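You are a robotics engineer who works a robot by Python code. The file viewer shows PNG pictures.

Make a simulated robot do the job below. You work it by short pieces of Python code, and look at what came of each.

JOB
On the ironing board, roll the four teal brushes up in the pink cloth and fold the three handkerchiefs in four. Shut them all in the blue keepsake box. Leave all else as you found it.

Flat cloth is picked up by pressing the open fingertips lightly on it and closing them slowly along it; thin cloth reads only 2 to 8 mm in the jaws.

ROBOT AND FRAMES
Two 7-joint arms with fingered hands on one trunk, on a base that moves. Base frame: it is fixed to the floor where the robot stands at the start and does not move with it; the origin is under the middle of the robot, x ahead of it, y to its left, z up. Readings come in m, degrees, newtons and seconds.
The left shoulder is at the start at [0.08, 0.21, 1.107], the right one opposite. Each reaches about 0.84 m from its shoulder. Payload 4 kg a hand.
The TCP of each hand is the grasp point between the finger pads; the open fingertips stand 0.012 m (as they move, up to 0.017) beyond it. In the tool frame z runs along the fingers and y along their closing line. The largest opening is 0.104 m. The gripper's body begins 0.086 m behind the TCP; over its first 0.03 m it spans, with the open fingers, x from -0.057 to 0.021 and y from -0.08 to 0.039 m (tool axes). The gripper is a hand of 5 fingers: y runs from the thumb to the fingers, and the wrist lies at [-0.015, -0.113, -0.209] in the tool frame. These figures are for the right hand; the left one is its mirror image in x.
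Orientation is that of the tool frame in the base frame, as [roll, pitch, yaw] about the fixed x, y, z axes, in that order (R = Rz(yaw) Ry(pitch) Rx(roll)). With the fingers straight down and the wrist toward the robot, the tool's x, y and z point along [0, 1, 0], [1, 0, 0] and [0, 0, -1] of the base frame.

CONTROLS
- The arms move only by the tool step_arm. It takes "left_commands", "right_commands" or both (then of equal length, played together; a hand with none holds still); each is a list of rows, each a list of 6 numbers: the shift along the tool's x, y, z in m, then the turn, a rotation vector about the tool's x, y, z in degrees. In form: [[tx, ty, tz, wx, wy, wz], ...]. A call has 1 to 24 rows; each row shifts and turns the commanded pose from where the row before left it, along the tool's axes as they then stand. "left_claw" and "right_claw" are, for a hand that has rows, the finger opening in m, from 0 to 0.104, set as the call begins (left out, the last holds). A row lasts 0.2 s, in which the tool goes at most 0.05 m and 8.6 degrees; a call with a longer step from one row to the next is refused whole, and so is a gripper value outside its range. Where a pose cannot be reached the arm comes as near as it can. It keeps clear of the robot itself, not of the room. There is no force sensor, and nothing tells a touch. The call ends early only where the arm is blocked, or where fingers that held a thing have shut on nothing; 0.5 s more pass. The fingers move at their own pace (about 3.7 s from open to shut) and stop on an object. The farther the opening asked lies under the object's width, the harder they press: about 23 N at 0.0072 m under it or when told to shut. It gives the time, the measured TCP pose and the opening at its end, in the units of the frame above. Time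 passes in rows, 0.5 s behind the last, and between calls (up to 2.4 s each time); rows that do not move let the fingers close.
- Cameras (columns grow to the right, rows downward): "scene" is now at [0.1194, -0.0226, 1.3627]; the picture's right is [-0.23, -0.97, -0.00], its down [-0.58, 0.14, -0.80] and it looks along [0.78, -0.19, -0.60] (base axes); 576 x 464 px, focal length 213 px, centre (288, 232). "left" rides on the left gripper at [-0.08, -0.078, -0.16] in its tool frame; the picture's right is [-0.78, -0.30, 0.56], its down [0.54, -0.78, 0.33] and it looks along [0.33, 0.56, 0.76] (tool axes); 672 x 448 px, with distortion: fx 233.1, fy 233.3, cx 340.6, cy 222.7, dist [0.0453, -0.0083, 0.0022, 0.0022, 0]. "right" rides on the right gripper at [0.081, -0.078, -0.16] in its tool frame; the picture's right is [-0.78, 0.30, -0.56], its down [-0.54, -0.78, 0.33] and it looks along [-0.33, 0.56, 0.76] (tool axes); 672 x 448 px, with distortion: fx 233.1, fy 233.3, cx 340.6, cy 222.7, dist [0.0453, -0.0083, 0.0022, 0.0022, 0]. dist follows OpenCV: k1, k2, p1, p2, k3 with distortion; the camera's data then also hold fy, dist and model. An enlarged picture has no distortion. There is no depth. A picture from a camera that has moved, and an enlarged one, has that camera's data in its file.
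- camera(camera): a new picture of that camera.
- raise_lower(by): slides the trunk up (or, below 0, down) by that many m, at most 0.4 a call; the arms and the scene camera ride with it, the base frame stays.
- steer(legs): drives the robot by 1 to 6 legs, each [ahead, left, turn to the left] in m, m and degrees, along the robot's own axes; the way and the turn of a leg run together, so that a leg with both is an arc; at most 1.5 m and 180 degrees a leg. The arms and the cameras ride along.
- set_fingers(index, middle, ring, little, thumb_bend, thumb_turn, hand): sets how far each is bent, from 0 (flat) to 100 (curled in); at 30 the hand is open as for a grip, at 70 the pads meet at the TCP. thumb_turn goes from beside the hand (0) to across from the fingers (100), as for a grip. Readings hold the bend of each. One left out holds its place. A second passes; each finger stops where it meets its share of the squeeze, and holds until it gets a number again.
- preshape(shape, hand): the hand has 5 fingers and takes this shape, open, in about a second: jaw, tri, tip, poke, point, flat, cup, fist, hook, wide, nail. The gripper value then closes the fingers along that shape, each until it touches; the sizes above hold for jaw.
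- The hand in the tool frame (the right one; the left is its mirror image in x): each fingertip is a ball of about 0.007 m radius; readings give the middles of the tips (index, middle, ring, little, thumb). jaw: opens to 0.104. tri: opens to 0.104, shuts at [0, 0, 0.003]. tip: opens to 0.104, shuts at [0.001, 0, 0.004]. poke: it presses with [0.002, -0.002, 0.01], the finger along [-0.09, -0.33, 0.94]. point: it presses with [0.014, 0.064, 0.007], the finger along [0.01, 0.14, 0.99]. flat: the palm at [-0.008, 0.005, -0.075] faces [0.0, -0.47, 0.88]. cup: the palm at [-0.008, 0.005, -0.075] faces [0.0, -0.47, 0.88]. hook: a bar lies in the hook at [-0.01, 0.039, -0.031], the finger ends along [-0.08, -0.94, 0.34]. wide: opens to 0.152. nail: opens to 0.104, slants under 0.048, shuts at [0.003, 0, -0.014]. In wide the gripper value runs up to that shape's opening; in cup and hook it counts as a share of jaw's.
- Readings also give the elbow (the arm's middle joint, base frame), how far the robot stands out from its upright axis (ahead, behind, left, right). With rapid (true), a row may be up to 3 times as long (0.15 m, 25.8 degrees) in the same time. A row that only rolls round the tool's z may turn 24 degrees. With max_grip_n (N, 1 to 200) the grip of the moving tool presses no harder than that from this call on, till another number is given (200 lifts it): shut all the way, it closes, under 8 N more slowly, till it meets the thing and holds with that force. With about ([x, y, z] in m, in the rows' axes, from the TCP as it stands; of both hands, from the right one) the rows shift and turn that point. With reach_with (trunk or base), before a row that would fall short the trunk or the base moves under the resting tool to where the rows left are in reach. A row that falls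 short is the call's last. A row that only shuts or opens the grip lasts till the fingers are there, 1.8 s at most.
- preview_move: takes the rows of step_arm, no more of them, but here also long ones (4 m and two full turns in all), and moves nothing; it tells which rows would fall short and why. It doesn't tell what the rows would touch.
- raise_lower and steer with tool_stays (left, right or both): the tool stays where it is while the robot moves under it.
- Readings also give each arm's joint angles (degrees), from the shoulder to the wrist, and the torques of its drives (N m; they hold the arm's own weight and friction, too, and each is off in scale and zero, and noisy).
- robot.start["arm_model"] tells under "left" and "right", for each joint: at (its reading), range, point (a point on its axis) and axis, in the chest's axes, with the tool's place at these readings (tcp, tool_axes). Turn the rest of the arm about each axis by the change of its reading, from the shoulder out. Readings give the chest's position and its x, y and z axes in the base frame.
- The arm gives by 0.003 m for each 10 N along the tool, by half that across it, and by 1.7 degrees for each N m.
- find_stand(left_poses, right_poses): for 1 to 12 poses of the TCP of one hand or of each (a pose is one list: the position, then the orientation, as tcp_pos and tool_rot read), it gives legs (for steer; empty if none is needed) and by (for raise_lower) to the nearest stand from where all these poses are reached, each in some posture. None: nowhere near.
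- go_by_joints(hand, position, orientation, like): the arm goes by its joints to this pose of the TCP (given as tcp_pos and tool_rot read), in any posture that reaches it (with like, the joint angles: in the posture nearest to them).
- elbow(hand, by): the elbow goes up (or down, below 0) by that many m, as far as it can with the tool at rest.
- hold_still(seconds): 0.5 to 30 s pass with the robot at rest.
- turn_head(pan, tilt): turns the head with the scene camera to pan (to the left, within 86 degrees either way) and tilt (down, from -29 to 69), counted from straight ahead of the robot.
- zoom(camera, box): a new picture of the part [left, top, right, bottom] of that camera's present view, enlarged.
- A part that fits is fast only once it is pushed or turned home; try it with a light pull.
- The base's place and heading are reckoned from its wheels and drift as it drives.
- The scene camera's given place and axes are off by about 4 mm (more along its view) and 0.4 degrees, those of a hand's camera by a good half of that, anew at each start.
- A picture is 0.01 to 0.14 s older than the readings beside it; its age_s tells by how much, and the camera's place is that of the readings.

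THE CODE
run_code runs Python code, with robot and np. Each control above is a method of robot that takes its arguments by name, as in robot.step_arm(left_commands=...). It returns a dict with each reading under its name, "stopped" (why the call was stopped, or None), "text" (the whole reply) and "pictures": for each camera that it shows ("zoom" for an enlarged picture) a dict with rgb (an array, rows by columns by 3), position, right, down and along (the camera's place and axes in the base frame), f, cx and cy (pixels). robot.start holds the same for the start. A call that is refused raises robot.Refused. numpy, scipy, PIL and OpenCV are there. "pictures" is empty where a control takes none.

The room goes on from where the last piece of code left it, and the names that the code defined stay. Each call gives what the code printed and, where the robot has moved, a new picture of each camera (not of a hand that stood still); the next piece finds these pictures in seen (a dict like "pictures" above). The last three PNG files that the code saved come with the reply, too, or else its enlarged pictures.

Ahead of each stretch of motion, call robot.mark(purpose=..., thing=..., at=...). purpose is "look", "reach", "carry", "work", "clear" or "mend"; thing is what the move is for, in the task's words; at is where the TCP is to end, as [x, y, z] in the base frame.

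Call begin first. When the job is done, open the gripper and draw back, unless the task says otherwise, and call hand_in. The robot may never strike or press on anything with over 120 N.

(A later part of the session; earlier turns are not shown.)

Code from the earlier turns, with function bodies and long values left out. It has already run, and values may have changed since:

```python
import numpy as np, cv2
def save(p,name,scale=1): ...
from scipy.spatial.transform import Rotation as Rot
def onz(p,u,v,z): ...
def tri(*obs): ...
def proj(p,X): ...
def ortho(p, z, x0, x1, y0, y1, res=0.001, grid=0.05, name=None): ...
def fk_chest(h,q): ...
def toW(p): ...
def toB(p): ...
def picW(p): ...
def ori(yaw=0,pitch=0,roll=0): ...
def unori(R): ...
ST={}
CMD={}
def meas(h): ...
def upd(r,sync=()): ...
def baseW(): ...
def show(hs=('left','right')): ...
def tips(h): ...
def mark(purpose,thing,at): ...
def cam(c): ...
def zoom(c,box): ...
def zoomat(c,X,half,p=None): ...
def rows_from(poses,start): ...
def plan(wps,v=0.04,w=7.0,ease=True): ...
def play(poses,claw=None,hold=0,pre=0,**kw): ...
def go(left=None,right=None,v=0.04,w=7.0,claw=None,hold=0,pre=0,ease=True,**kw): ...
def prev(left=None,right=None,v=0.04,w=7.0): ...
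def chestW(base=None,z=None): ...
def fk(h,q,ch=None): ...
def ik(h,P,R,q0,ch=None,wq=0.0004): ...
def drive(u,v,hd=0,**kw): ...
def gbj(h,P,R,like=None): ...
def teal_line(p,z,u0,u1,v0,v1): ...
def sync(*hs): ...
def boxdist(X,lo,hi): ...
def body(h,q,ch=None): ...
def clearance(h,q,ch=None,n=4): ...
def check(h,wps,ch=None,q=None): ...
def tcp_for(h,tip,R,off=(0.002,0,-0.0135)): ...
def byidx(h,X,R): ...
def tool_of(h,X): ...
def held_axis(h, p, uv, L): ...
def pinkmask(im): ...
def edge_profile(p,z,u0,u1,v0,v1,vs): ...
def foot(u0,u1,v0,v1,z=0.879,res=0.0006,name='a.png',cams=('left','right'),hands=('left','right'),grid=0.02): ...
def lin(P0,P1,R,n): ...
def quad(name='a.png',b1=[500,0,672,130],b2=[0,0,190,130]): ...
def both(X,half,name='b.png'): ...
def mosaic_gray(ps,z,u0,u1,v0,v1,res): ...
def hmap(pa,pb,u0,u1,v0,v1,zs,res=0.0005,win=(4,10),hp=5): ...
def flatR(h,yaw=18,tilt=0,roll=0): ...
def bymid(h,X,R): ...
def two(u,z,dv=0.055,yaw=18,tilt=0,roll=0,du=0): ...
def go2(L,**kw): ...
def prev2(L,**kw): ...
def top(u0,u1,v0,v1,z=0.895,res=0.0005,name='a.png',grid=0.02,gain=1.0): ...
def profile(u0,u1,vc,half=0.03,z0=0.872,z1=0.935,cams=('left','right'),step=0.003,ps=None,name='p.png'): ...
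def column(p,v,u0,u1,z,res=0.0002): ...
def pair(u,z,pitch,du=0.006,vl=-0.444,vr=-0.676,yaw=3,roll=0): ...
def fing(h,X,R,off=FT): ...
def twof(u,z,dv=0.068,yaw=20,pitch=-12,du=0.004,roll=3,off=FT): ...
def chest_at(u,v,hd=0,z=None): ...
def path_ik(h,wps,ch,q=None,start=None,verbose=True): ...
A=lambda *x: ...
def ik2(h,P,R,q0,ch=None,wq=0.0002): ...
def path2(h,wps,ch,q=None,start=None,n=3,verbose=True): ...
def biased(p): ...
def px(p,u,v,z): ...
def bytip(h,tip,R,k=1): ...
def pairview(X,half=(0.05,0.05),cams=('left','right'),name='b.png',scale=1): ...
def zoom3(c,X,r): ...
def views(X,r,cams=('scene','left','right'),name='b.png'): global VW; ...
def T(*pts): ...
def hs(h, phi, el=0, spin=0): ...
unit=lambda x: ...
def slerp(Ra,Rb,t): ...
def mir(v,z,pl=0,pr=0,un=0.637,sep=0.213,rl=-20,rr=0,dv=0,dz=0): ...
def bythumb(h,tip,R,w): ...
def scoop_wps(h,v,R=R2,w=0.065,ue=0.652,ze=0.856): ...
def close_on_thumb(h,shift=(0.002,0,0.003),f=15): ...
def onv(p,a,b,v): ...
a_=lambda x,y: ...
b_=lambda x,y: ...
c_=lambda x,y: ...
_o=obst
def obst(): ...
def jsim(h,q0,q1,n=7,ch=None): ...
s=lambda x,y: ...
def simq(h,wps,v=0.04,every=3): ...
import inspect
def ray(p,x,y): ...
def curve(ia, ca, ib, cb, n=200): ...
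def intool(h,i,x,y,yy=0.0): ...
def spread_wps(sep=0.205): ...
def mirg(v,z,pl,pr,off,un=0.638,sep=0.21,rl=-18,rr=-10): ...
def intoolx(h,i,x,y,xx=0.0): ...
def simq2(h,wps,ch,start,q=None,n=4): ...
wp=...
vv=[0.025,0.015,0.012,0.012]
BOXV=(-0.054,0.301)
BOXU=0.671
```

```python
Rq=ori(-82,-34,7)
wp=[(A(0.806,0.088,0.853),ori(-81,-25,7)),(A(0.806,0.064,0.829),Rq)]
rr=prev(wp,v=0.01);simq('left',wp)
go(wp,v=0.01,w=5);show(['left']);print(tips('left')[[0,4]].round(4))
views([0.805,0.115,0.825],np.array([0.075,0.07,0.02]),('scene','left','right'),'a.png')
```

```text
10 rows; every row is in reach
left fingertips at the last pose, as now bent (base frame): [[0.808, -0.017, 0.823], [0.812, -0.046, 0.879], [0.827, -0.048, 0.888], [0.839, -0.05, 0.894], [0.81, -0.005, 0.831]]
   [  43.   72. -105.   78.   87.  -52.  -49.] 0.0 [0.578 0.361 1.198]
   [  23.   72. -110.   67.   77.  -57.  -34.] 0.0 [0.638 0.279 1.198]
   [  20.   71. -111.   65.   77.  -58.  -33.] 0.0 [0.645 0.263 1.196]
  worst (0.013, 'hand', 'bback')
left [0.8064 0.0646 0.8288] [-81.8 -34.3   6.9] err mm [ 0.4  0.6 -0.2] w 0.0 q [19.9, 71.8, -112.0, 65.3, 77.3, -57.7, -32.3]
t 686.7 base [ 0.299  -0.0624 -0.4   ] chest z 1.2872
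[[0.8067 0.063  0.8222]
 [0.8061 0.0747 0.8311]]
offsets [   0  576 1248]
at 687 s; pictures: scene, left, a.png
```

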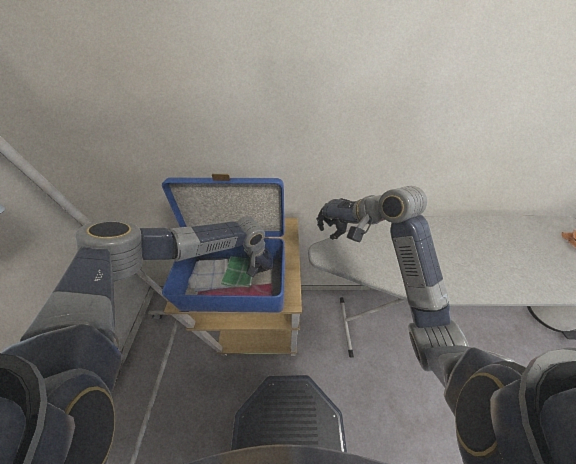

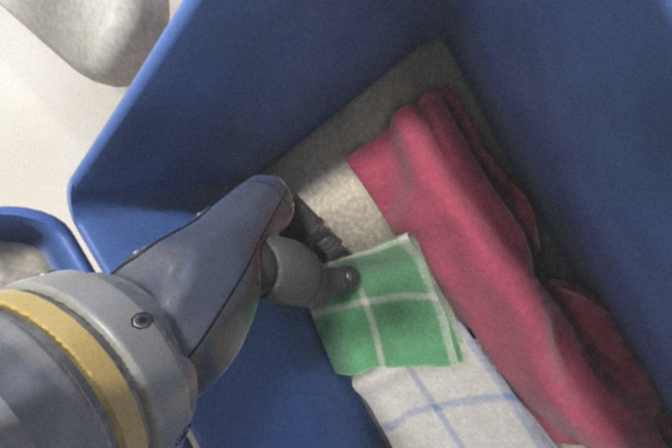

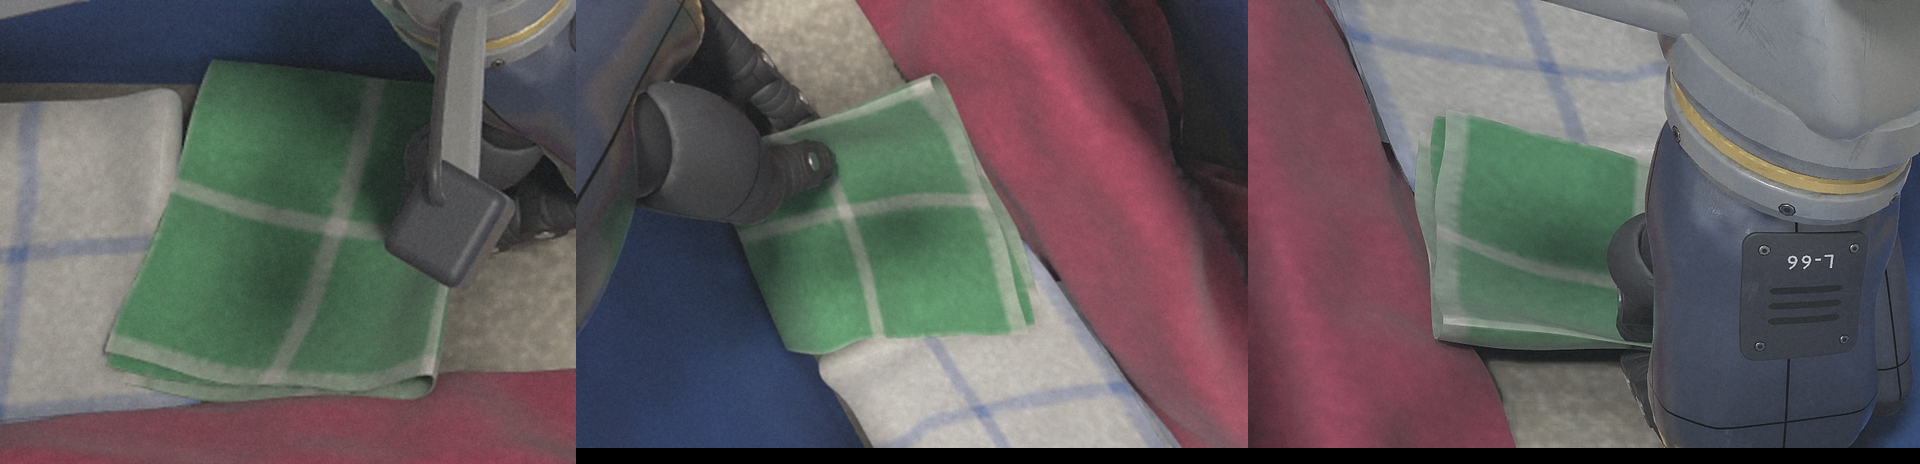

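```python
mark('clear','green handkerchief',A(0.76,0.08,1.03))
P0,R0_=CMD['left'];R1=ori(-82,-27,7)
ps=[(P0+(A(0.804,0.051,0.832)-P0)*t,slerp(R0_,R1,t)) for t in np.linspace(0,1,6)[1:]]
play({'left':ps},claw={'left':0.026})
wp=[(A(0.803,0.044,0.848),ori(-82,-20,7)),(A(0.795,0.06,0.92),ori(-78,-12,5)),(A(0.76,0.10,1.02),ori(-55,0,0))]
simq('left',wp)
go(wp,v=[0.008,0.025,0.035]);show(['left'])
views([0.805,0.115,0.82],np.array([0.075,0.08,0.02]),('scene','left','right'),'a.png')
top(0.66,0.92,-0.08,0.34,z=0.815,name='b.png')
```

```text
[  26.   70. -109.   69.   79.  -52.  -36.] 0.0 [0.63  0.289 1.191]
   [  41.   75. -102.   84.   87.  -54.  -38.] 0.0 [0.591 0.353 1.212]
   [ 56.  79. -96.  98.  90. -53. -25.] 0.0 [0.532 0.405 1.23 ]
   [ 62.  80. -95. 105.  88. -52. -15.] 0.0 [0.502 0.422 1.237]
  worst (0.017, 'hand', 'bback')
left [0.7601 0.1013 1.0198] [-55.1  -0.2   0. ] err mm [ 0.1  1.3 -0.2] w 0.0282 q [62.9, 81.0, -95.6, 104.9, 88.9, -51.0, -15.3]
t 690.7 base [ 0.299  -0.0624 -0.4   ] chest z 1.2874
offsets [   0  576 1248]
at 691 s; pictures: scene, left, a.png, b.png
```

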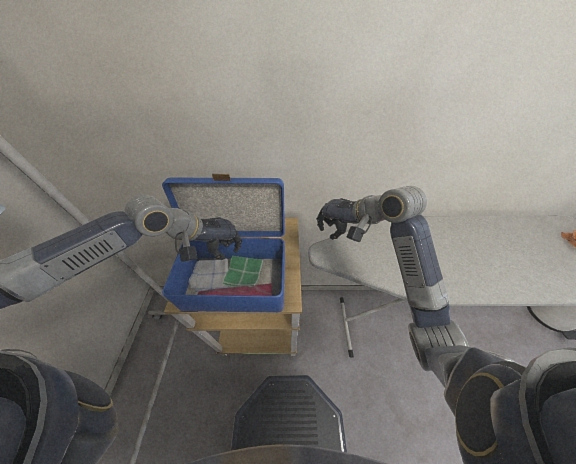

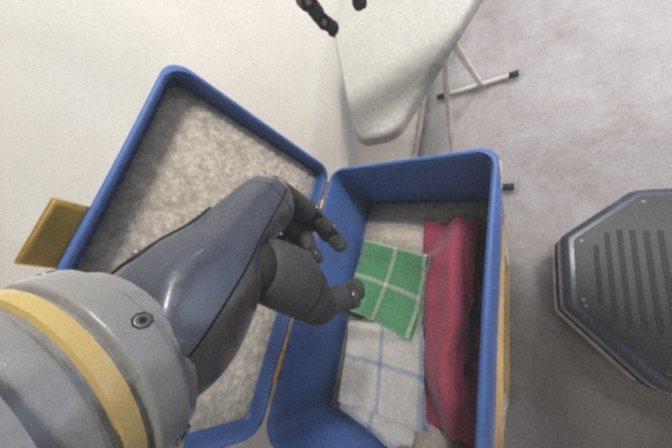

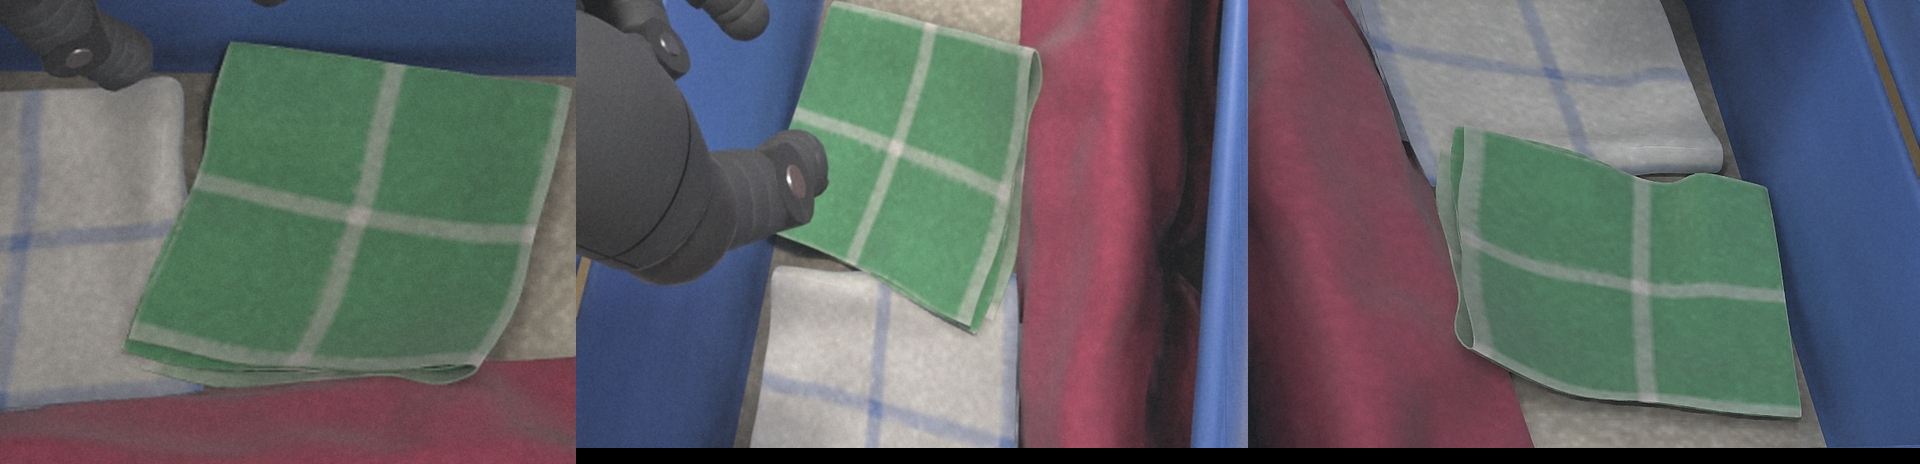

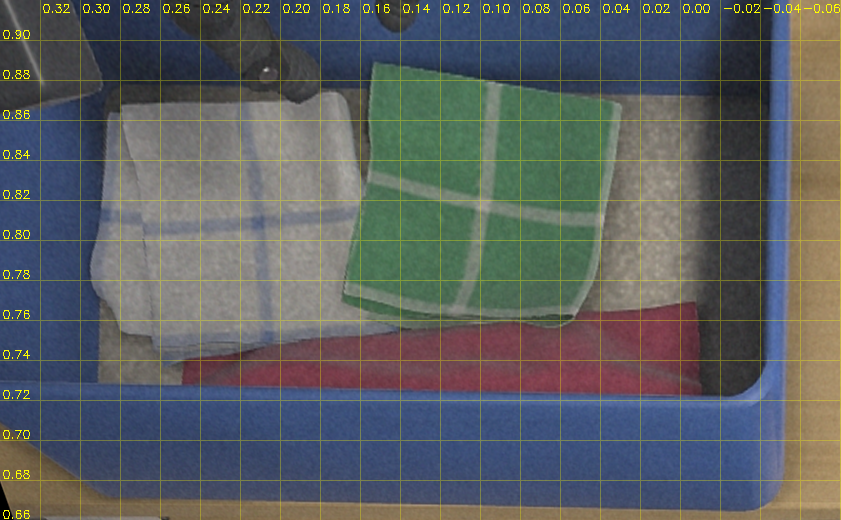

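```python
mark('reach','orange handkerchief',A(0.85,-1.12,0.92))
drive(0.28,-0.88,0);show()
views([0.875,-1.165,0.90],np.array([0.09,0.09,0.03]),('scene','left','right'),'a.png')
top(0.74,1.04,-1.32,-1.02,z=0.895,res=0.0004,name='b.png')
```

```text
left [ 0.7437 -0.7194  1.0191] [-54.7  -0.1  -0.1] err mm [0. 0. 0.] w 0.0282 q [62.9, 81.0, -95.6, 105.0, 88.9, -51.0, -15.3]
right [ 0.7963 -1.0034  1.0462] [45.1  7.9 -0.2] err mm [0. 0. 0.] w 0.0226 q [33.1, 36.7, -39.1, 102.3, 47.0, -86.8, -20.4]
t 695.3 base [ 0.2836 -0.8816 -0.2   ] chest z 1.2874
offsets [   0  576 1248]
at 695 s; pictures: scene, right, left, a.png, b.png
```

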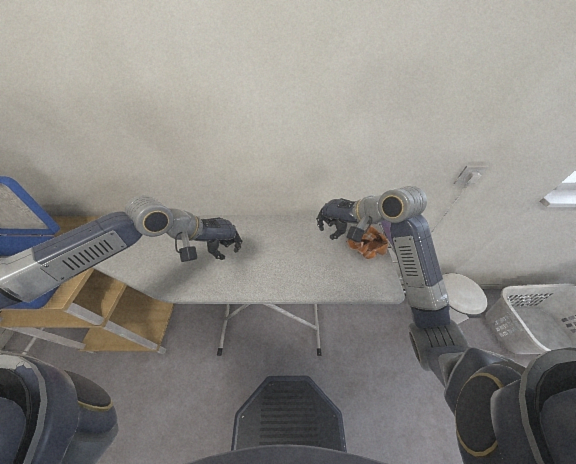

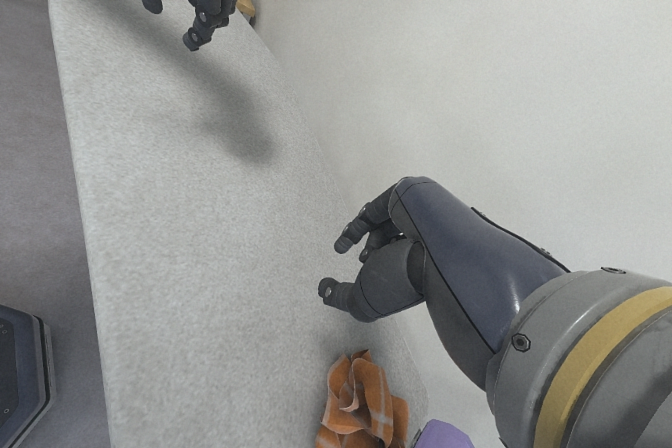

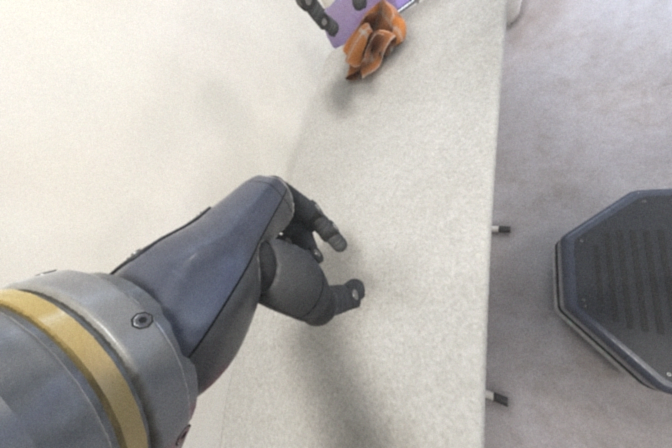

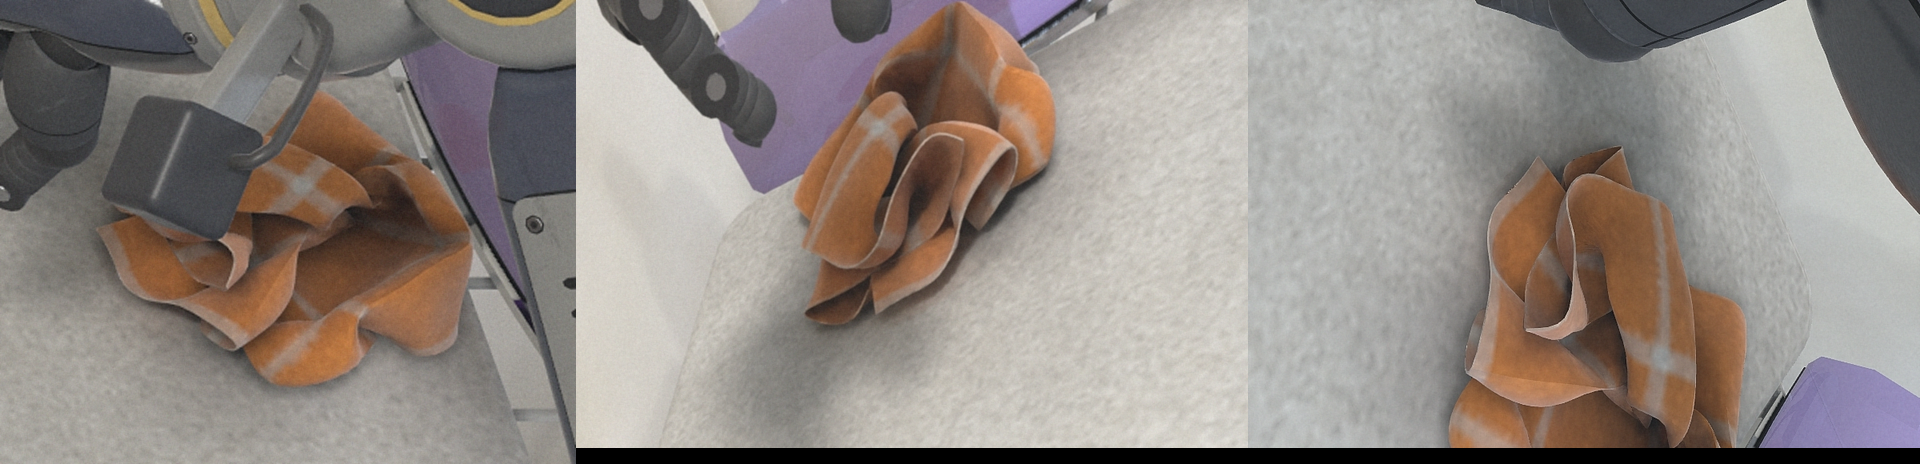

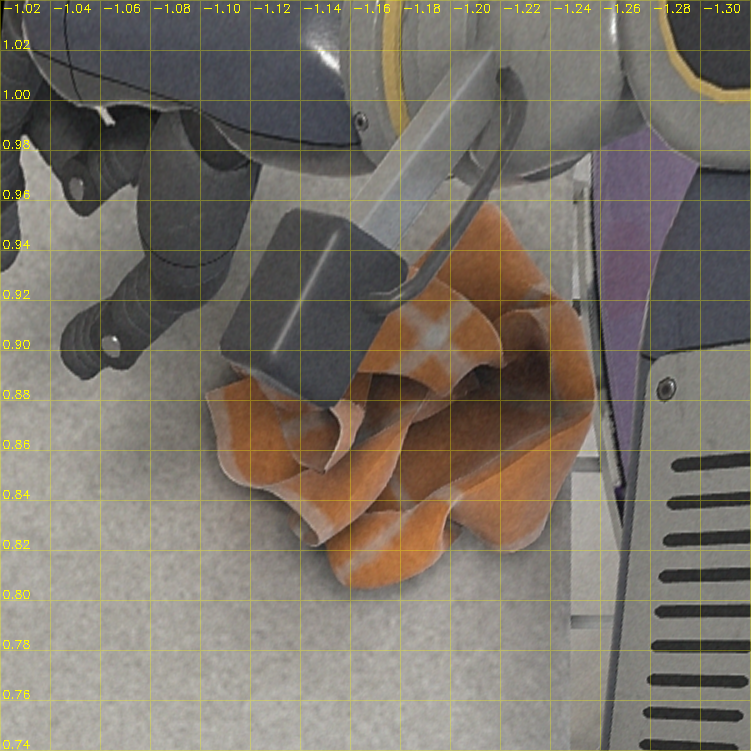

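```python
X,e=T((98,228),(875,314),(1538,156));print(X,e)
print(T((806,316),(1621,147)))
views(X+A(0,-0.02,0),0.035,('scene','left','right'),'a.png')
```

```text
[ 0.8811 -1.1031  0.8942] 0.0017
(array([ 0.9256, -1.122 ,  0.8936]), 0.0006)
offsets [   0  576 1248]
at 695 s; pictures: a.png
```

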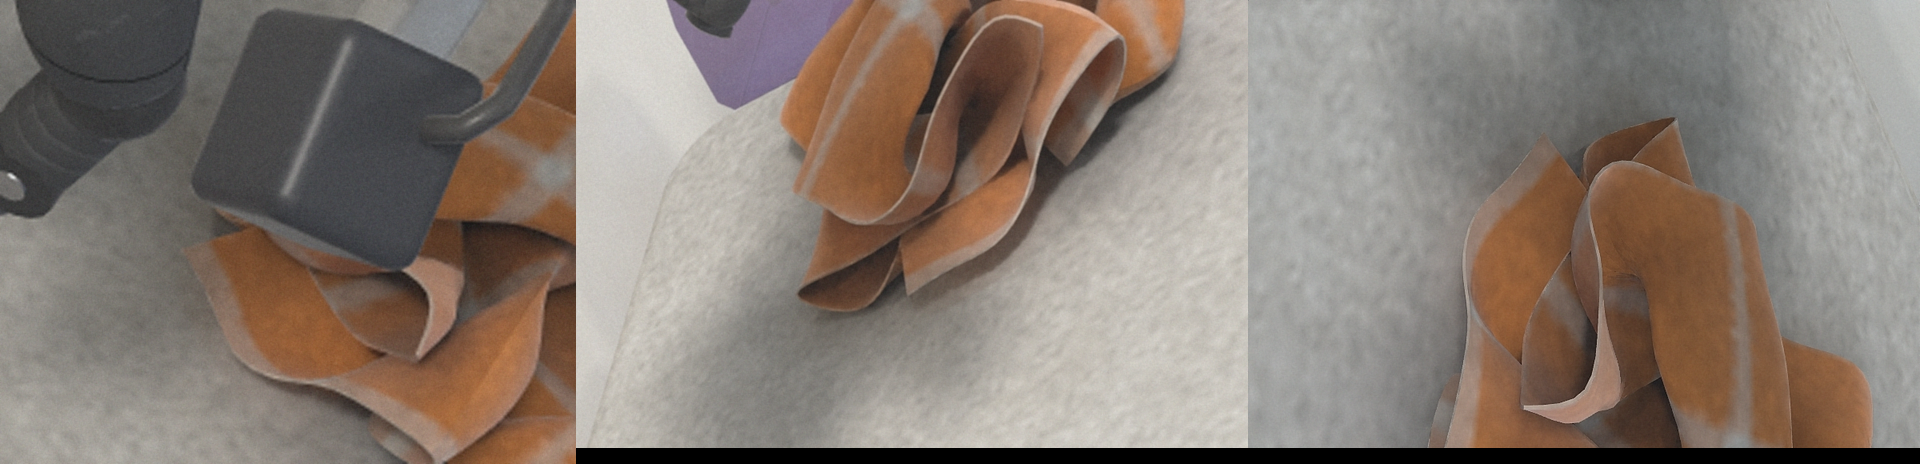

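```python
print('K1',T((186,249),(908,294),(1547,134)))
print(' K1 stripe edge');_=curve(0,[(200,280),(222,335),(250,368),(300,385)],2,[(1547,134),(1515,165),(1480,205),(1467,230),(1466,280),(1468,330),(1460,390)])
print(' K1 other edge');_=curve(0,[(215,240),(250,228)],2,[(1547,134),(1565,160),(1588,190)])
_=curve(1,[(904,265),(900,240)],2,[(1547,134),(1565,160),(1588,190)])
print('K2',T((418,358),(1042,25),(1524,408)))
print(' K2 stripe edge');_=curve(1,[(1020,16),(985,20),(962,55),(940,105),(922,150),(895,205)],2,[(1524,408),(1560,404),(1585,392),(1597,360),(1601,310),(1596,260),(1590,210),(1600,175)])
_=curve(1,[(1020,16),(985,20),(962,55)],0,[(418,358),(424,335),(429,310),(422,285),(405,270)])
print(' K2 other edge');_=curve(1,[(1040,55),(1028,105),(1005,160),(975,188)],2,[(1524,408),(1522,370),(1523,340),(1545,295),(1570,255)])
_=curve(0,[(385,351),(355,340),(330,305),(310,268)],2,[(1524,408),(1522,370),(1523,340),(1545,295),(1570,255)])
```

```text
K1 (array([ 0.8814, -1.1037,  0.8939]), 0.0015)
 K1 stripe edge
(200, 280) [ 0.8655 -1.1012  0.9056] 0.0001
(222, 335) [ 0.8545 -1.1054  0.8997] 0.0001
(250, 368) [ 0.8336 -1.1041  0.9162] 0.0
(300, 385) [ 0.8251 -1.1119  0.9219] 0.0001
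 K1 other edge
(215, 240) [ 0.822  -1.0811  0.9771] 0.0
(250, 228) [ 0.8135 -1.0832  0.992 ] 0.0
(904, 265) [ 0.8877 -1.1211  0.8908] 0.0
(900, 240) [ 0.8833 -1.1202  0.8992] 0.0015
K2 (array([ 0.8249, -1.1354,  0.9299]), 0.0013)
 K2 stripe edge
(1020, 16) [ 0.8309 -1.139   0.9323] 0.0
(985, 20) [ 0.8388 -1.1365  0.937 ] 0.0001
(962, 55) [ 0.8465 -1.1317  0.9342] 0.0
(940, 105) [ 0.8551 -1.1248  0.9285] 0.0
(922, 150) [ 0.8622 -1.1173  0.9237] 0.0
(895, 205) [ 0.8762 -1.1145  0.914 ] 0.0001
(1020, 16) [ 0.8297 -1.1365  0.9337] 0.0
(985, 20) [ 0.8395 -1.138   0.9362] 0.0
(962, 55) [ 0.8493 -1.1375  0.9308] 0.0002
 K2 other edge
(1040, 55) [ 0.8295 -1.1372  0.9215] 0.0
(1028, 105) [ 0.8386 -1.1373  0.9101] 0.0
(1005, 160) [ 0.8515 -1.1366  0.8985] 0.0001
(975, 188) [ 0.8623 -1.1337  0.8962] 0.0001
(385, 351) [ 0.8181 -1.123   0.9441] 0.0
(355, 340) [ 0.853  -1.1351  0.8997] 0.0
(330, 305) [ 0.8625 -1.1314  0.9001] 0.0
(310, 268) [ 0.8289 -1.1064  0.9586] 0.0007
at 695 s; pictures: none, as the robot has not moved
```

```python
Rg=hs('right',0,-36,0);C=A(0.844,-1.140,0.925);Pg=C-0.004*Rg[:,2]
rw=[(A(0.775,-1.07,1.03),slerp(CMD['right'][1],Rg,0.5)),(Pg-0.075*Rg[:,2]+A(0,0,0.005),Rg),(Pg-0.045*Rg[:,2],Rg)]
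rr=prev(None,rw);simq('right',rw+[(Pg,Rg)],every=2)
path2('right',rw+[(Pg,Rg)],chestW(),start=CMD['right'],n=4)
print(np.degrees(Rot.from_matrix(CMD['right'][1].T@Rg).magnitude()))
```

```text
24 rows; every row is in reach
right fingertips at the last pose, as now bent (base frame): [[0.69, -1.233, 0.951], [0.647, -1.206, 0.975], [0.63, -1.201, 0.966], [0.619, -1.199, 0.96], [0.693, -1.194, 0.952]]
   [ 34.  35. -39. 103.  46. -86. -20.] 0.0 [ 0.489 -1.192  1.035]
   [ 37.  28. -37. 109.  41. -82. -14.] 0.0 [ 0.456 -1.176  1.015]
   [ 39.  19. -36. 114.  34. -77.  -8.] 0.0 [ 0.419 -1.152  0.999]
   [ 40.  10. -34. 119.  27. -70.  -2.] 0.0 [ 0.384 -1.124  0.99 ]
   [ 40.   2. -33. 121.  20. -63.   5.] 0.0 [ 0.351 -1.096  0.988]
   [ 41.  -5. -34. 123.  10. -55.  16.] 0.0 [ 0.323 -1.072  0.991]
   [ 42. -11. -38. 123.  -3. -48.  33.] 0.0 [ 0.302 -1.053  0.996]
   [ 48. -15. -46. 122. -23. -44.  57.] 0.0 [ 0.291 -1.032  1.002]
   [ 57. -18. -57. 118. -43. -46.  82.] 0.0 [ 0.293 -1.015  1.006]
   [ 66. -18. -67. 114. -54. -53. 101.] 0.0 [ 0.304 -1.007  1.005]
   [ 72. -19. -74. 110. -60. -56. 112.] 0.0 [ 0.314 -1.002  1.005]
   [ 83. -18. -83. 101. -62. -53. 118.] 0.0 [ 0.333 -1.002  1.003]
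   [102. -22. -94.  90. -68. -45. 120.] 0.0 [ 0.367 -0.977  1.01 ]
  worst (0.034, 'hand', 'board')
   right [ 0.775 -1.07   1.03 ] e 0.0 margin 24 q [ 41.  -6. -34. 123.   8. -53.  19.] el [ 0.32 -1.07  0.99] [(0.085, 'hand', 'iron')]
   right [ 0.78  -1.14   0.976] e 0.0 margin 30 q [ 77. -25. -73. 108. -63. -50. 111.] el [ 0.32 -0.97  1.02] [(0.049, 'hand', 'iron')]
   right [ 0.804 -1.14   0.954] e 0.0001 margin 28 q [ 79.  -4. -90. 101. -55. -64. 127.] el [ 0.34 -1.08  0.99] [(0.049, 'hand', 'iron')]
   right [ 0.841 -1.14   0.927] e 0.0001 margin 5 q [102. -26. -90.  90. -70. -41. 118.] el [ 0.37 -0.96  1.02] [(0.034, 'hand', 'board')]
136.8216757149579
at 695 s; pictures: scene
```

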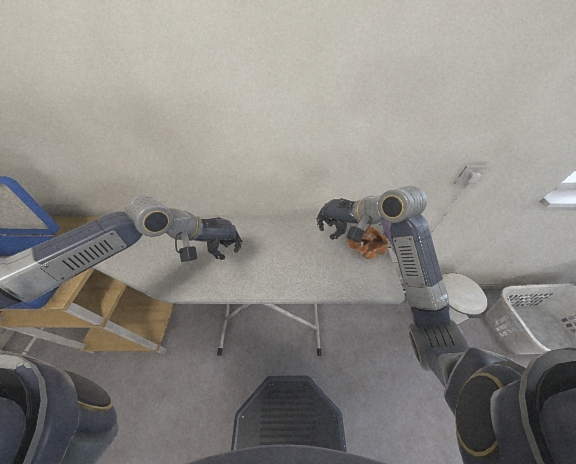

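```python
lift=[(A(0.82,-1.10,1.02),hs('right',5,-45,0)),(A(0.78,-0.98,1.17),ori(0,8,20)),(A(0.745,-0.82,1.235),ori(60,8,20))]
for bu,bv in[(0.22,-0.80),(0.18,-0.80),(0.18,-0.85)]:
    print(bu,bv)
    st=(CMD['right'][0]+A(bu-0.2836,bv+0.8816,0),CMD['right'][1])
    rw=[(A(0.76,-1.05,1.03),slerp(CMD['right'][1],Rg,0.5)),(Pg-0.075*Rg[:,2]+A(0,0,0.005),Rg),(Pg,Rg)]+lift
    simq2('right',rw,chest_at(bu,bv,0,1.287),st,n=6)
```

```text
0.22 -0.8
   right [ 0.76 -1.05  1.03] [ 42.   7. -27. 112.  21. -55.  14.] 0.0 [ 0.309 -1.031  0.988] [(0.104, 'hand', 'iron')]
   right [ 0.78  -1.14   0.976] [ 30.   8. -30.  98. -40. -61. 116.] 0.0 [ 0.318 -1.032  0.988] [(0.049, 'hand', 'iron')]
   right [ 0.841 -1.14   0.927] [ 26.  18. -30.  78. -42. -56. 129.] 0.0 [ 0.366 -1.053  0.998] [(0.035, 'hand', 'board')]
   right [ 0.82 -1.1   1.02] [ 22.  25. -31.  95. -29. -79. 107.] 0.0 [ 0.398 -1.061  1.008] [(0.086, 'hand', 'iron')]
   right [ 0.78 -0.98  1.17] [ 33.  54. -30. 101.  42. -94.  27.] 0.0 [ 0.489 -1.143  1.096] [(0.214, 'upper', 'board')]
   right [ 0.745 -0.82   1.235] [  12.   73.  -26.   71.   77. -100.  -10.] 0.0 [ 0.574 -1.077  1.183] [(0.209, 'upper', 'iron')]
0.18 -0.8
   right [ 0.76 -1.05  1.03] [ 37.  15. -26. 104.  19. -53.  19.] 0.0 [ 0.302 -1.052  0.993] [(0.104, 'hand', 'iron')]
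   right [ 0.78  -1.14   0.976] [ 19.  15. -19.  90. -40. -60. 118.] 0.0 [ 0.316 -1.036  0.994] [(0.048, 'hand', 'iron')]
   right [ 0.841 -1.14   0.927] [ 15.  25. -20.  68. -44. -53. 130.] 0.0 [ 0.364 -1.045  1.008] [(0.035, 'hand', 'board')]
   right [ 0.82 -1.1   1.02] [ 13.  30. -20.  86. -30. -76. 106.] 0.0 [ 0.389 -1.046  1.019] [(0.087, 'hand', 'iron')]
   right [ 0.78 -0.98  1.17] [ 25.  55. -23.  92.  37. -92.  22.] 0.0 [ 0.471 -1.116  1.101] [(0.229, 'upper', 'board')]
   right [ 0.745 -0.82   1.235] [   7.   76.  -20.   58.   70. -101.  -18.] 0.0 [ 0.545 -1.05   1.199] [(0.251, 'upper', 'iron')]
0.18 -0.85
   right [ 0.76 -1.05  1.03] [ 31.  13. -29. 106.   8. -52.  30.] 0.0 [ 0.3   -1.095  0.992] [(0.104, 'hand', 'iron')]
   right [ 0.78  -1.14   0.976] [ 14.  16. -24.  90. -44. -67. 125.] 0.0 [ 0.322 -1.083  0.994] [(0.048, 'hand', 'iron')]
   right [ 0.841 -1.14   0.927] [ 11.  26. -24.  68. -46. -60. 136.] 0.0 [ 0.37  -1.089  1.009] [(0.034, 'hand', 'board')]
   right [ 0.82 -1.1   1.02] [  8.  31. -23.  84. -33. -80. 112.] 0.0 [ 0.398 -1.086  1.022] [(0.087, 'hand', 'iron')]
   right [ 0.78 -0.98  1.17] [ 19.  55. -25.  93.  32. -92.  28.] 0.0 [ 0.481 -1.146  1.103] [(0.223, 'fore', 'iron')]
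   right [ 0.745 -0.82   1.235] [  1.  77. -21.  56.  68. -97. -15.] 0.0 [ 0.549 -1.072  1.204] [(0.237, 'upper', 'iron')]
at 695 s; pictures: none, as the robot has not moved
```

```python
mark('reach','orange handkerchief',Pg)
drive(0.20,-0.80,0)
rw=[(A(0.755,-1.05,1.03),slerp(CMD['right'][1],Rg,0.5)),(Pg-0.08*Rg[:,2]+A(0,0,0.005),Rg),(Pg-0.05*Rg[:,2],Rg)]
lw=[(A(0.665,-0.68,1.03),ori(-72,5,12)),(A(0.67,-0.70,1.03),ori(-85,12,25)),(A(0.67,-0.70,1.03),ori(-85,12,26))]
rr=prev(lw,rw,w=8);simq('left',lw)
if 'every row is in reach' in rr['text']:
    go(lw,rw,w=8,claw={'right':0.028,'left':0.04});show()
    views(C,0.035,('scene','left','right'),'a.png')
```

```text
24 rows; every row is in reach
left fingertips at the last pose, as now bent (base frame): [[0.6, -0.784, 1.031], [0.586, -0.749, 1.074], [0.597, -0.744, 1.088], [0.604, -0.74, 1.098], [0.6, -0.743, 1.023]]
right fingertips at the last pose, as now bent (base frame): [[0.687, -1.233, 0.954], [0.643, -1.205, 0.978], [0.626, -1.201, 0.969], [0.616, -1.199, 0.963], [0.69, -1.194, 0.955]]
   [ 62.  81. -95. 105.  89. -51. -17.] 0.0 [ 0.403 -0.32   1.241]
   [ 59.  79. -95. 107.  87. -46. -31.] 0.0 [ 0.412 -0.327  1.23 ]
   [ 64.  70. -96. 108.  89. -39. -55.] 0.0 [ 0.387 -0.328  1.188]
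   [ 64.  70. -97. 109.  87. -38. -54.] 0.0 [ 0.384 -0.327  1.187]
  worst (0.164, 'hand', 'board')
left [ 0.6701 -0.7012  1.0297] [-85.2  12.1  25.7] err mm [ 0.1 -1.2 -0.3] w 0.04 q [64.9, 69.6, -96.4, 109.6, 87.7, -38.7, -54.9]
right [ 0.8006 -1.1408  0.9572] [-90.    0.1  54.1] err mm [ 0.3 -0.8  0.5] w 0.0257 q [20.9, 14.2, -22.6, 87.9, -41.8, -58.3, 121.1]
t 702.4 base [ 0.1997 -0.8087  0.1   ] chest z 1.2872
offsets [   0  576 1248]
at 702 s; pictures: scene, right, left, a.png
```

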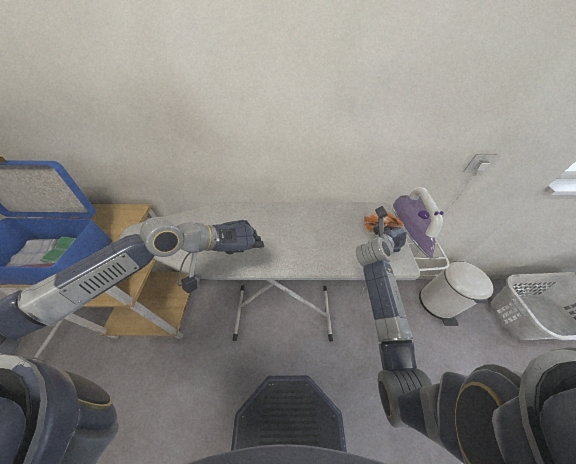

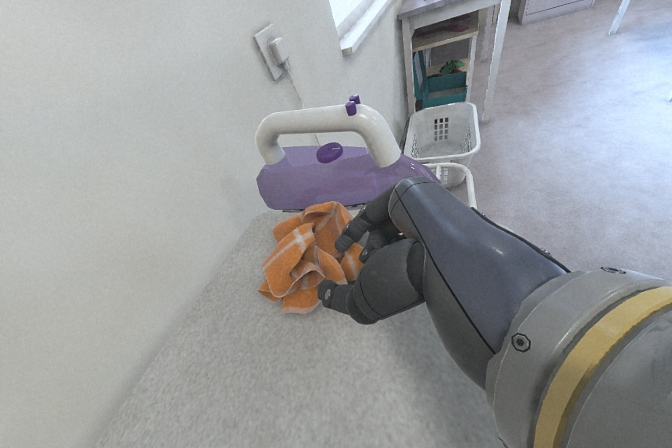

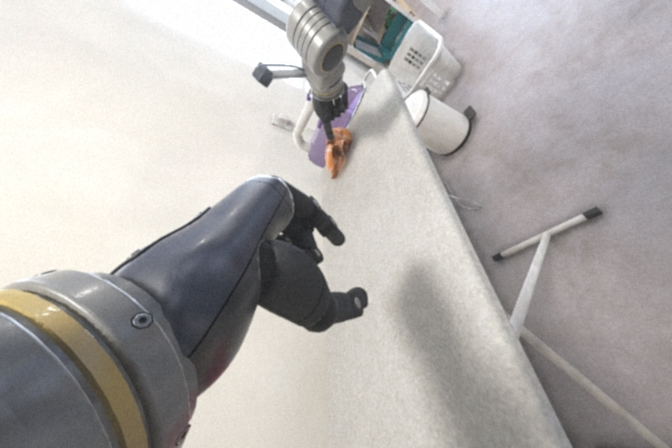

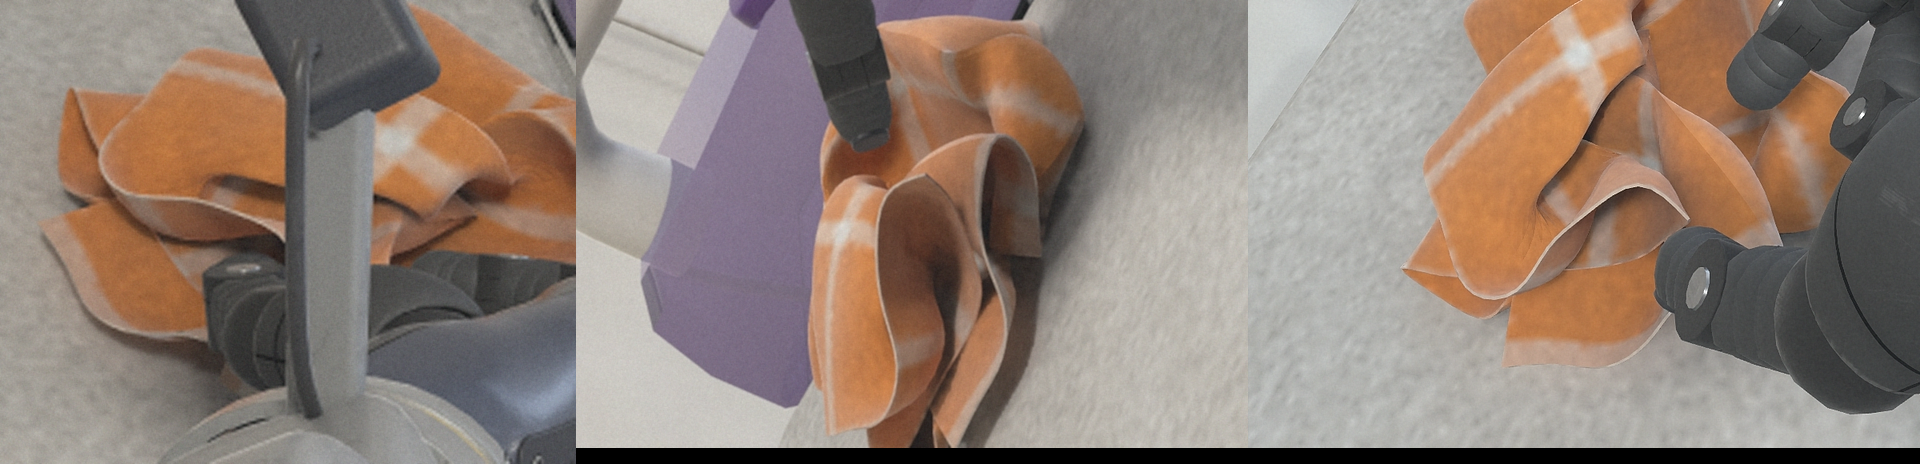

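```python
print('K1',T((42,227),(950,446),(1503,365)))
print('K2',T((925,174),(1690,217)))
print(' stripe edge');_=curve(1,[(905,179),(890,190),(879,220),(879,270),(888,330)],2,[(1690,217),(1665,197),(1640,186),(1615,192),(1585,215),(1555,245),(1530,280),(1505,298)])
print(' other edge');_=curve(1,[(945,192),(962,222),(975,262),(979,300)],2,[(1690,217),(1665,240),(1640,257),(1600,266),(1565,270)])
print(' K1 rim');_=curve(1,[(1000,135),(960,140),(925,160)],2,[(1780,243),(1760,190),(1725,140),(1680,103),(1645,77)])
print(tips('right').round(3))
```

```text
K1 (array([ 0.8809, -1.1065,  0.8928]), 0.0032)
K2 (array([ 0.8257, -1.1423,  0.9255]), 0.001)
 stripe edge
(905, 179) [ 0.8321 -1.1452  0.9287] 0.0001
(890, 190) [ 0.8371 -1.1458  0.9306] 0.0001
(879, 220) [ 0.8442 -1.1415  0.9307] 0.0
(879, 270) [ 0.8534 -1.1334  0.9267] 0.0
(888, 330) [ 0.8628 -1.1225  0.9199] 0.0
 other edge
(945, 192) [ 0.8303 -1.1438  0.9177] 0.0
(962, 222) [ 0.8371 -1.1445  0.9089] 0.0
(975, 262) [ 0.8461 -1.1429  0.9002] 0.0
(979, 300) [ 0.8556 -1.1412  0.894 ] 0.0001
 K1 rim
(1000, 135) [ 0.8152 -1.1555  0.908 ] 0.0
(960, 140) [ 0.8284 -1.1686  0.9121] 0.0001
(925, 160) [ 0.8424 -1.1762  0.9152] 0.0001
[[ 0.804 -1.162  0.955]
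 [ 0.758 -1.137  0.978]
 [ 0.74  -1.134  0.969]
 [ 0.73  -1.133  0.964]
 [ 0.803 -1.119  0.955]]
at 702 s; pictures: none, as the robot has not moved
```

```python
C=A(0.845,-1.146,0.9205);Pg=C-0.004*Rg[:,2]
go(None,[(Pg-0.03*Rg[:,2],Rg),(Pg,Rg)],v=0.01);show(['right'])
views(C,0.03,('left','right'),'a.png')
```

```text
right [ 0.8424 -1.1465  0.9235] [-90.    0.1  54.1] err mm [ 0.6 -0.5  0.6] w 0.0257 q [21.1, 21.4, -25.7, 73.1, -43.2, -53.9, 129.9]
t 704.2 base [ 0.1997 -0.8087  0.1   ] chest z 1.2877
offsets [  0 672]
at 704 s; pictures: scene, right, a.png
```

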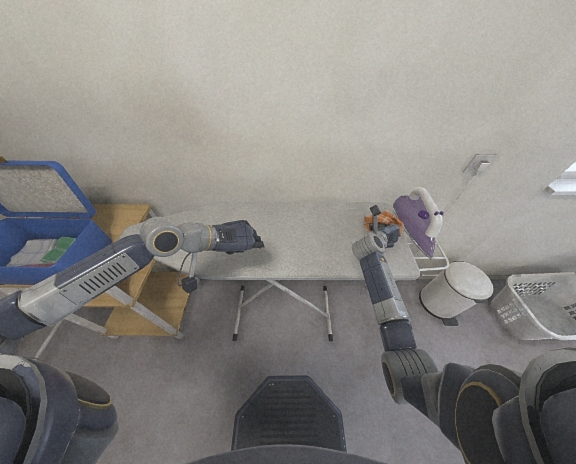

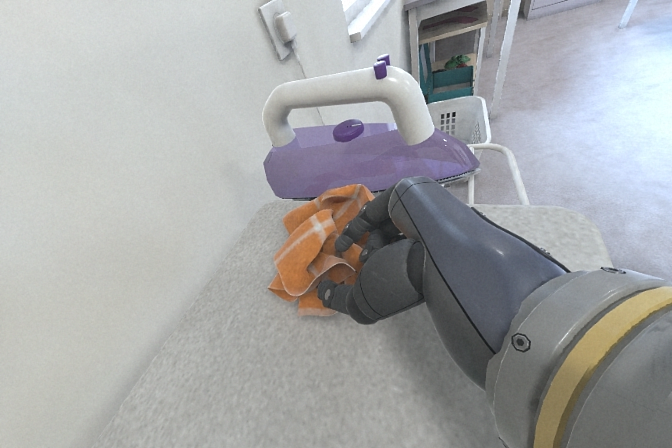

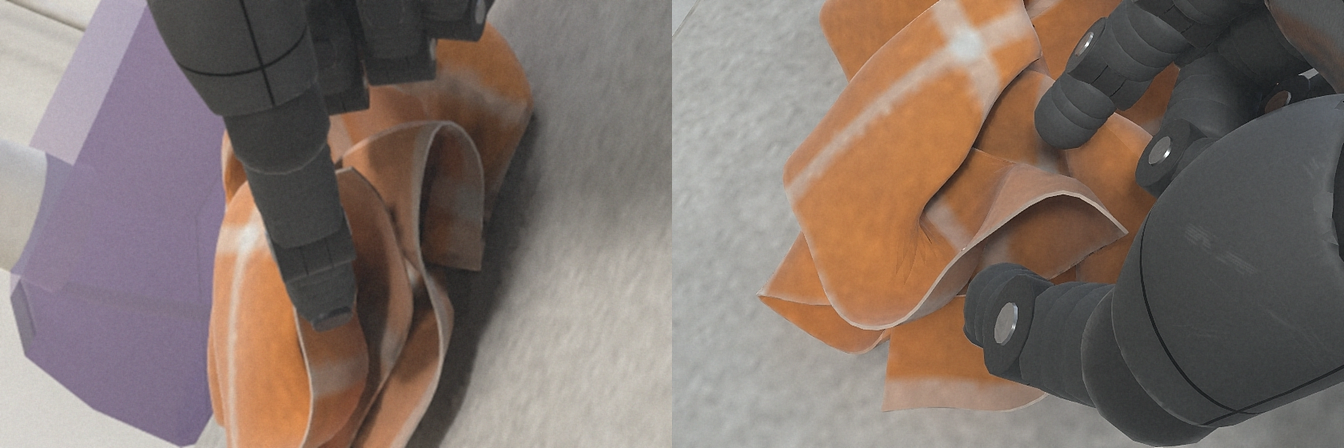

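```python
P,R=CMD['right']
play({'right':lin(P,P+A(0,0.0005,-0.002),R,3)},claw={'right':0.0},hold=4,max_grip_n=15);show(['right']);print(np.round(ST['right_fingertips'],4)[[0,4]])
views(C,0.03,('left','right'),'a.png')
```

```text
right [ 0.8421 -1.146   0.9209] [-90.    0.1  54. ] err mm [ 0.4 -0.5  0. ] w 0.0 q [21.0, 21.4, -25.7, 72.7, -43.5, -53.7, 130.3]
t 707.0 base [ 0.1997 -0.8087  0.1   ] chest z 1.2877
[[ 0.0023  0.0017  0.004 ]
 [-0.0014 -0.0073  0.0038]]
offsets [  0 672]
at 707 s; pictures: scene, right, a.png
```

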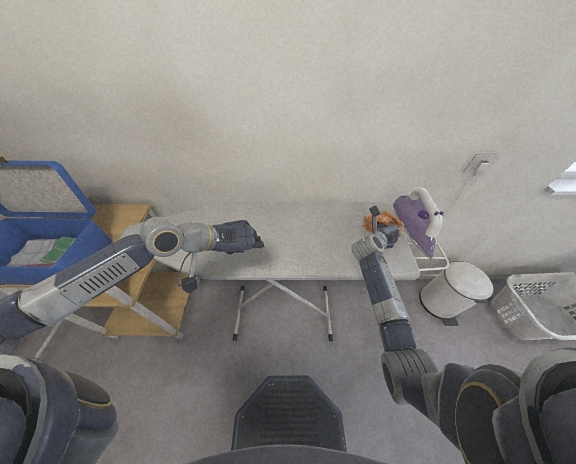

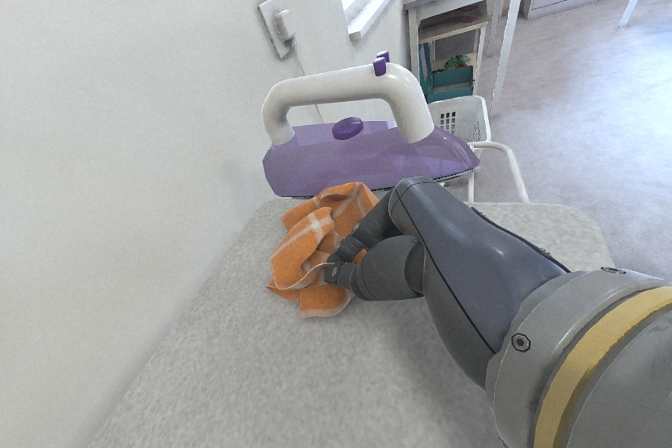

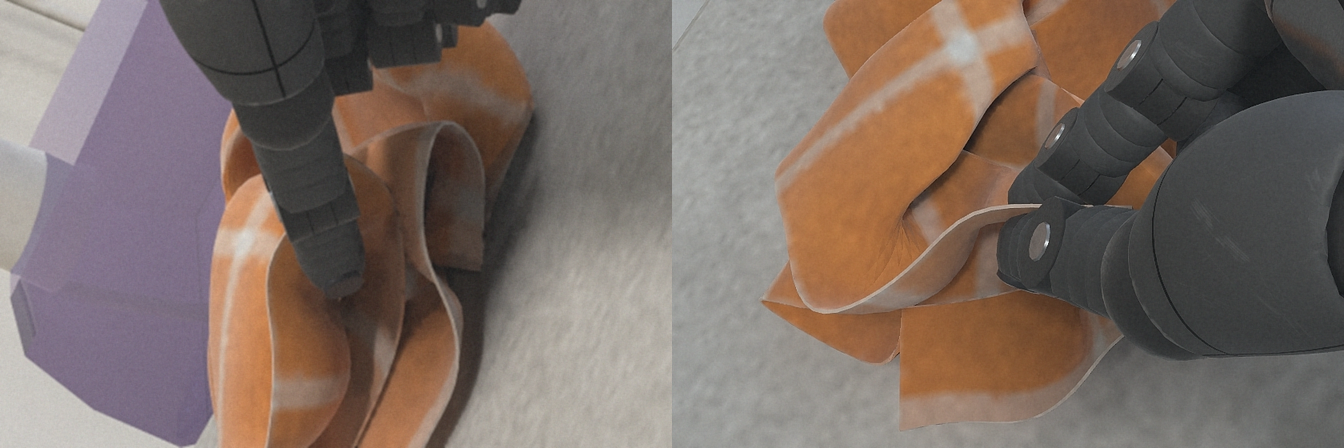

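```python
rw=[(A(0.835,-1.13,0.975),hs('right',2,-40,0)),(A(0.815,-1.06,1.10),slerp(hs('right',2,-45,0),ori(0,8,20),0.45)),(A(0.78,-0.95,1.21),ori(0,8,20)),(A(0.748,-0.83,1.238),ori(70,8,20))]
lw=[(A(0.668,-0.70,1.03),ori(-85,12,28)),(A(0.655,-0.69,1.035),ori(-86,10,36)),(A(0.64,-0.68,1.04),ori(-87,8,46)),(A(0.63,-0.68,1.045),ori(-88,6,55))]
vv=[0.02,0.035,0.035,0.03]
rr=prev(lw,rw,v=vv);simq('right',rw);simq('left',lw,every=6)
if 'every row is in reach' in rr['text']:
    mark('carry','orange handkerchief',rw[-1][0])
    go(lw,rw,v=vv,hold=3);show()
    views(A(0.75,-0.83,1.08),0.14,('scene','left','right'),'a.png')
```

```text
29 rows; every row is in reach
left fingertips at the last pose, as now bent (base frame): [[0.562, -0.766, 1.046], [0.528, -0.729, 1.079], [0.531, -0.725, 1.096], [0.532, -0.722, 1.109], [0.565, -0.711, 1.041]]
right fingertips at the last pose, as now bent (base frame): [[0.661, -0.896, 1.236], [0.684, -0.92, 1.29], [0.699, -0.931, 1.29], [0.71, -0.937, 1.29], [0.66, -0.905, 1.233]]
   [ 21.  22. -26.  75. -41. -57. 126.] 0.0 [ 0.367 -1.054  1.004]
   [ 21.  27. -26.  90. -26. -72. 102.] 0.0 [ 0.389 -1.063  1.013]
   [ 26.  32. -28. 100.  -8. -76.  72.] 0.0 [ 0.404 -1.084  1.024]
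   [ 28.  42. -29. 103.  11. -85.  53.] 0.0 [ 0.442 -1.108  1.054]
   [ 26.  55. -27. 100.  28. -94.  40.] 0.0 [ 0.488 -1.121  1.101]
   [ 23.  62. -25.  93.  42. -98.  26.] 0.0 [ 0.515 -1.119  1.134]
   [ 19.  68. -24.  84.  55. -99.  12.] 0.0 [ 0.533 -1.107  1.157]
   [  14.   72.  -22.   72.   66. -101.   -5.] 0.0 [ 0.55  -1.086  1.18 ]
   [   8.   78.  -21.   57.   75. -105.  -23.] 0.0 [ 0.565 -1.059  1.206]
   [   7.   78.  -21.   54.   76. -106.  -26.] 0.0 [ 0.567 -1.055  1.21 ]
  worst (0.046, 'hand', 'board')
   [ 66.  69. -98. 111.  83. -36. -53.] 0.0 [ 0.375 -0.327  1.181]
   [  89.   57. -115.  129.   44.  -28.  -57.] 0.0 [ 0.264 -0.336  1.129]
  worst (0.163, 'hand', 'board')
left [ 0.6302 -0.6807  1.0451] [-88.    6.2  54.8] err mm [ 0.2 -0.7  0.1] w 0.04 q [89.4, 58.0, -115.1, 129.3, 43.5, -26.5, -54.8]
right [ 0.7479 -0.8308  1.2382] [70.   8.1 19.9] err mm [-0.1 -0.8  0.2] w 0.0 q [7.7, 78.5, -21.6, 55.2, 77.2, -105.9, -24.7]
t 714.4 base [ 0.1997 -0.8087  0.1   ] chest z 1.2872
offsets [   0  576 1248]
at 715 s; pictures: scene, right, left, a.png
```

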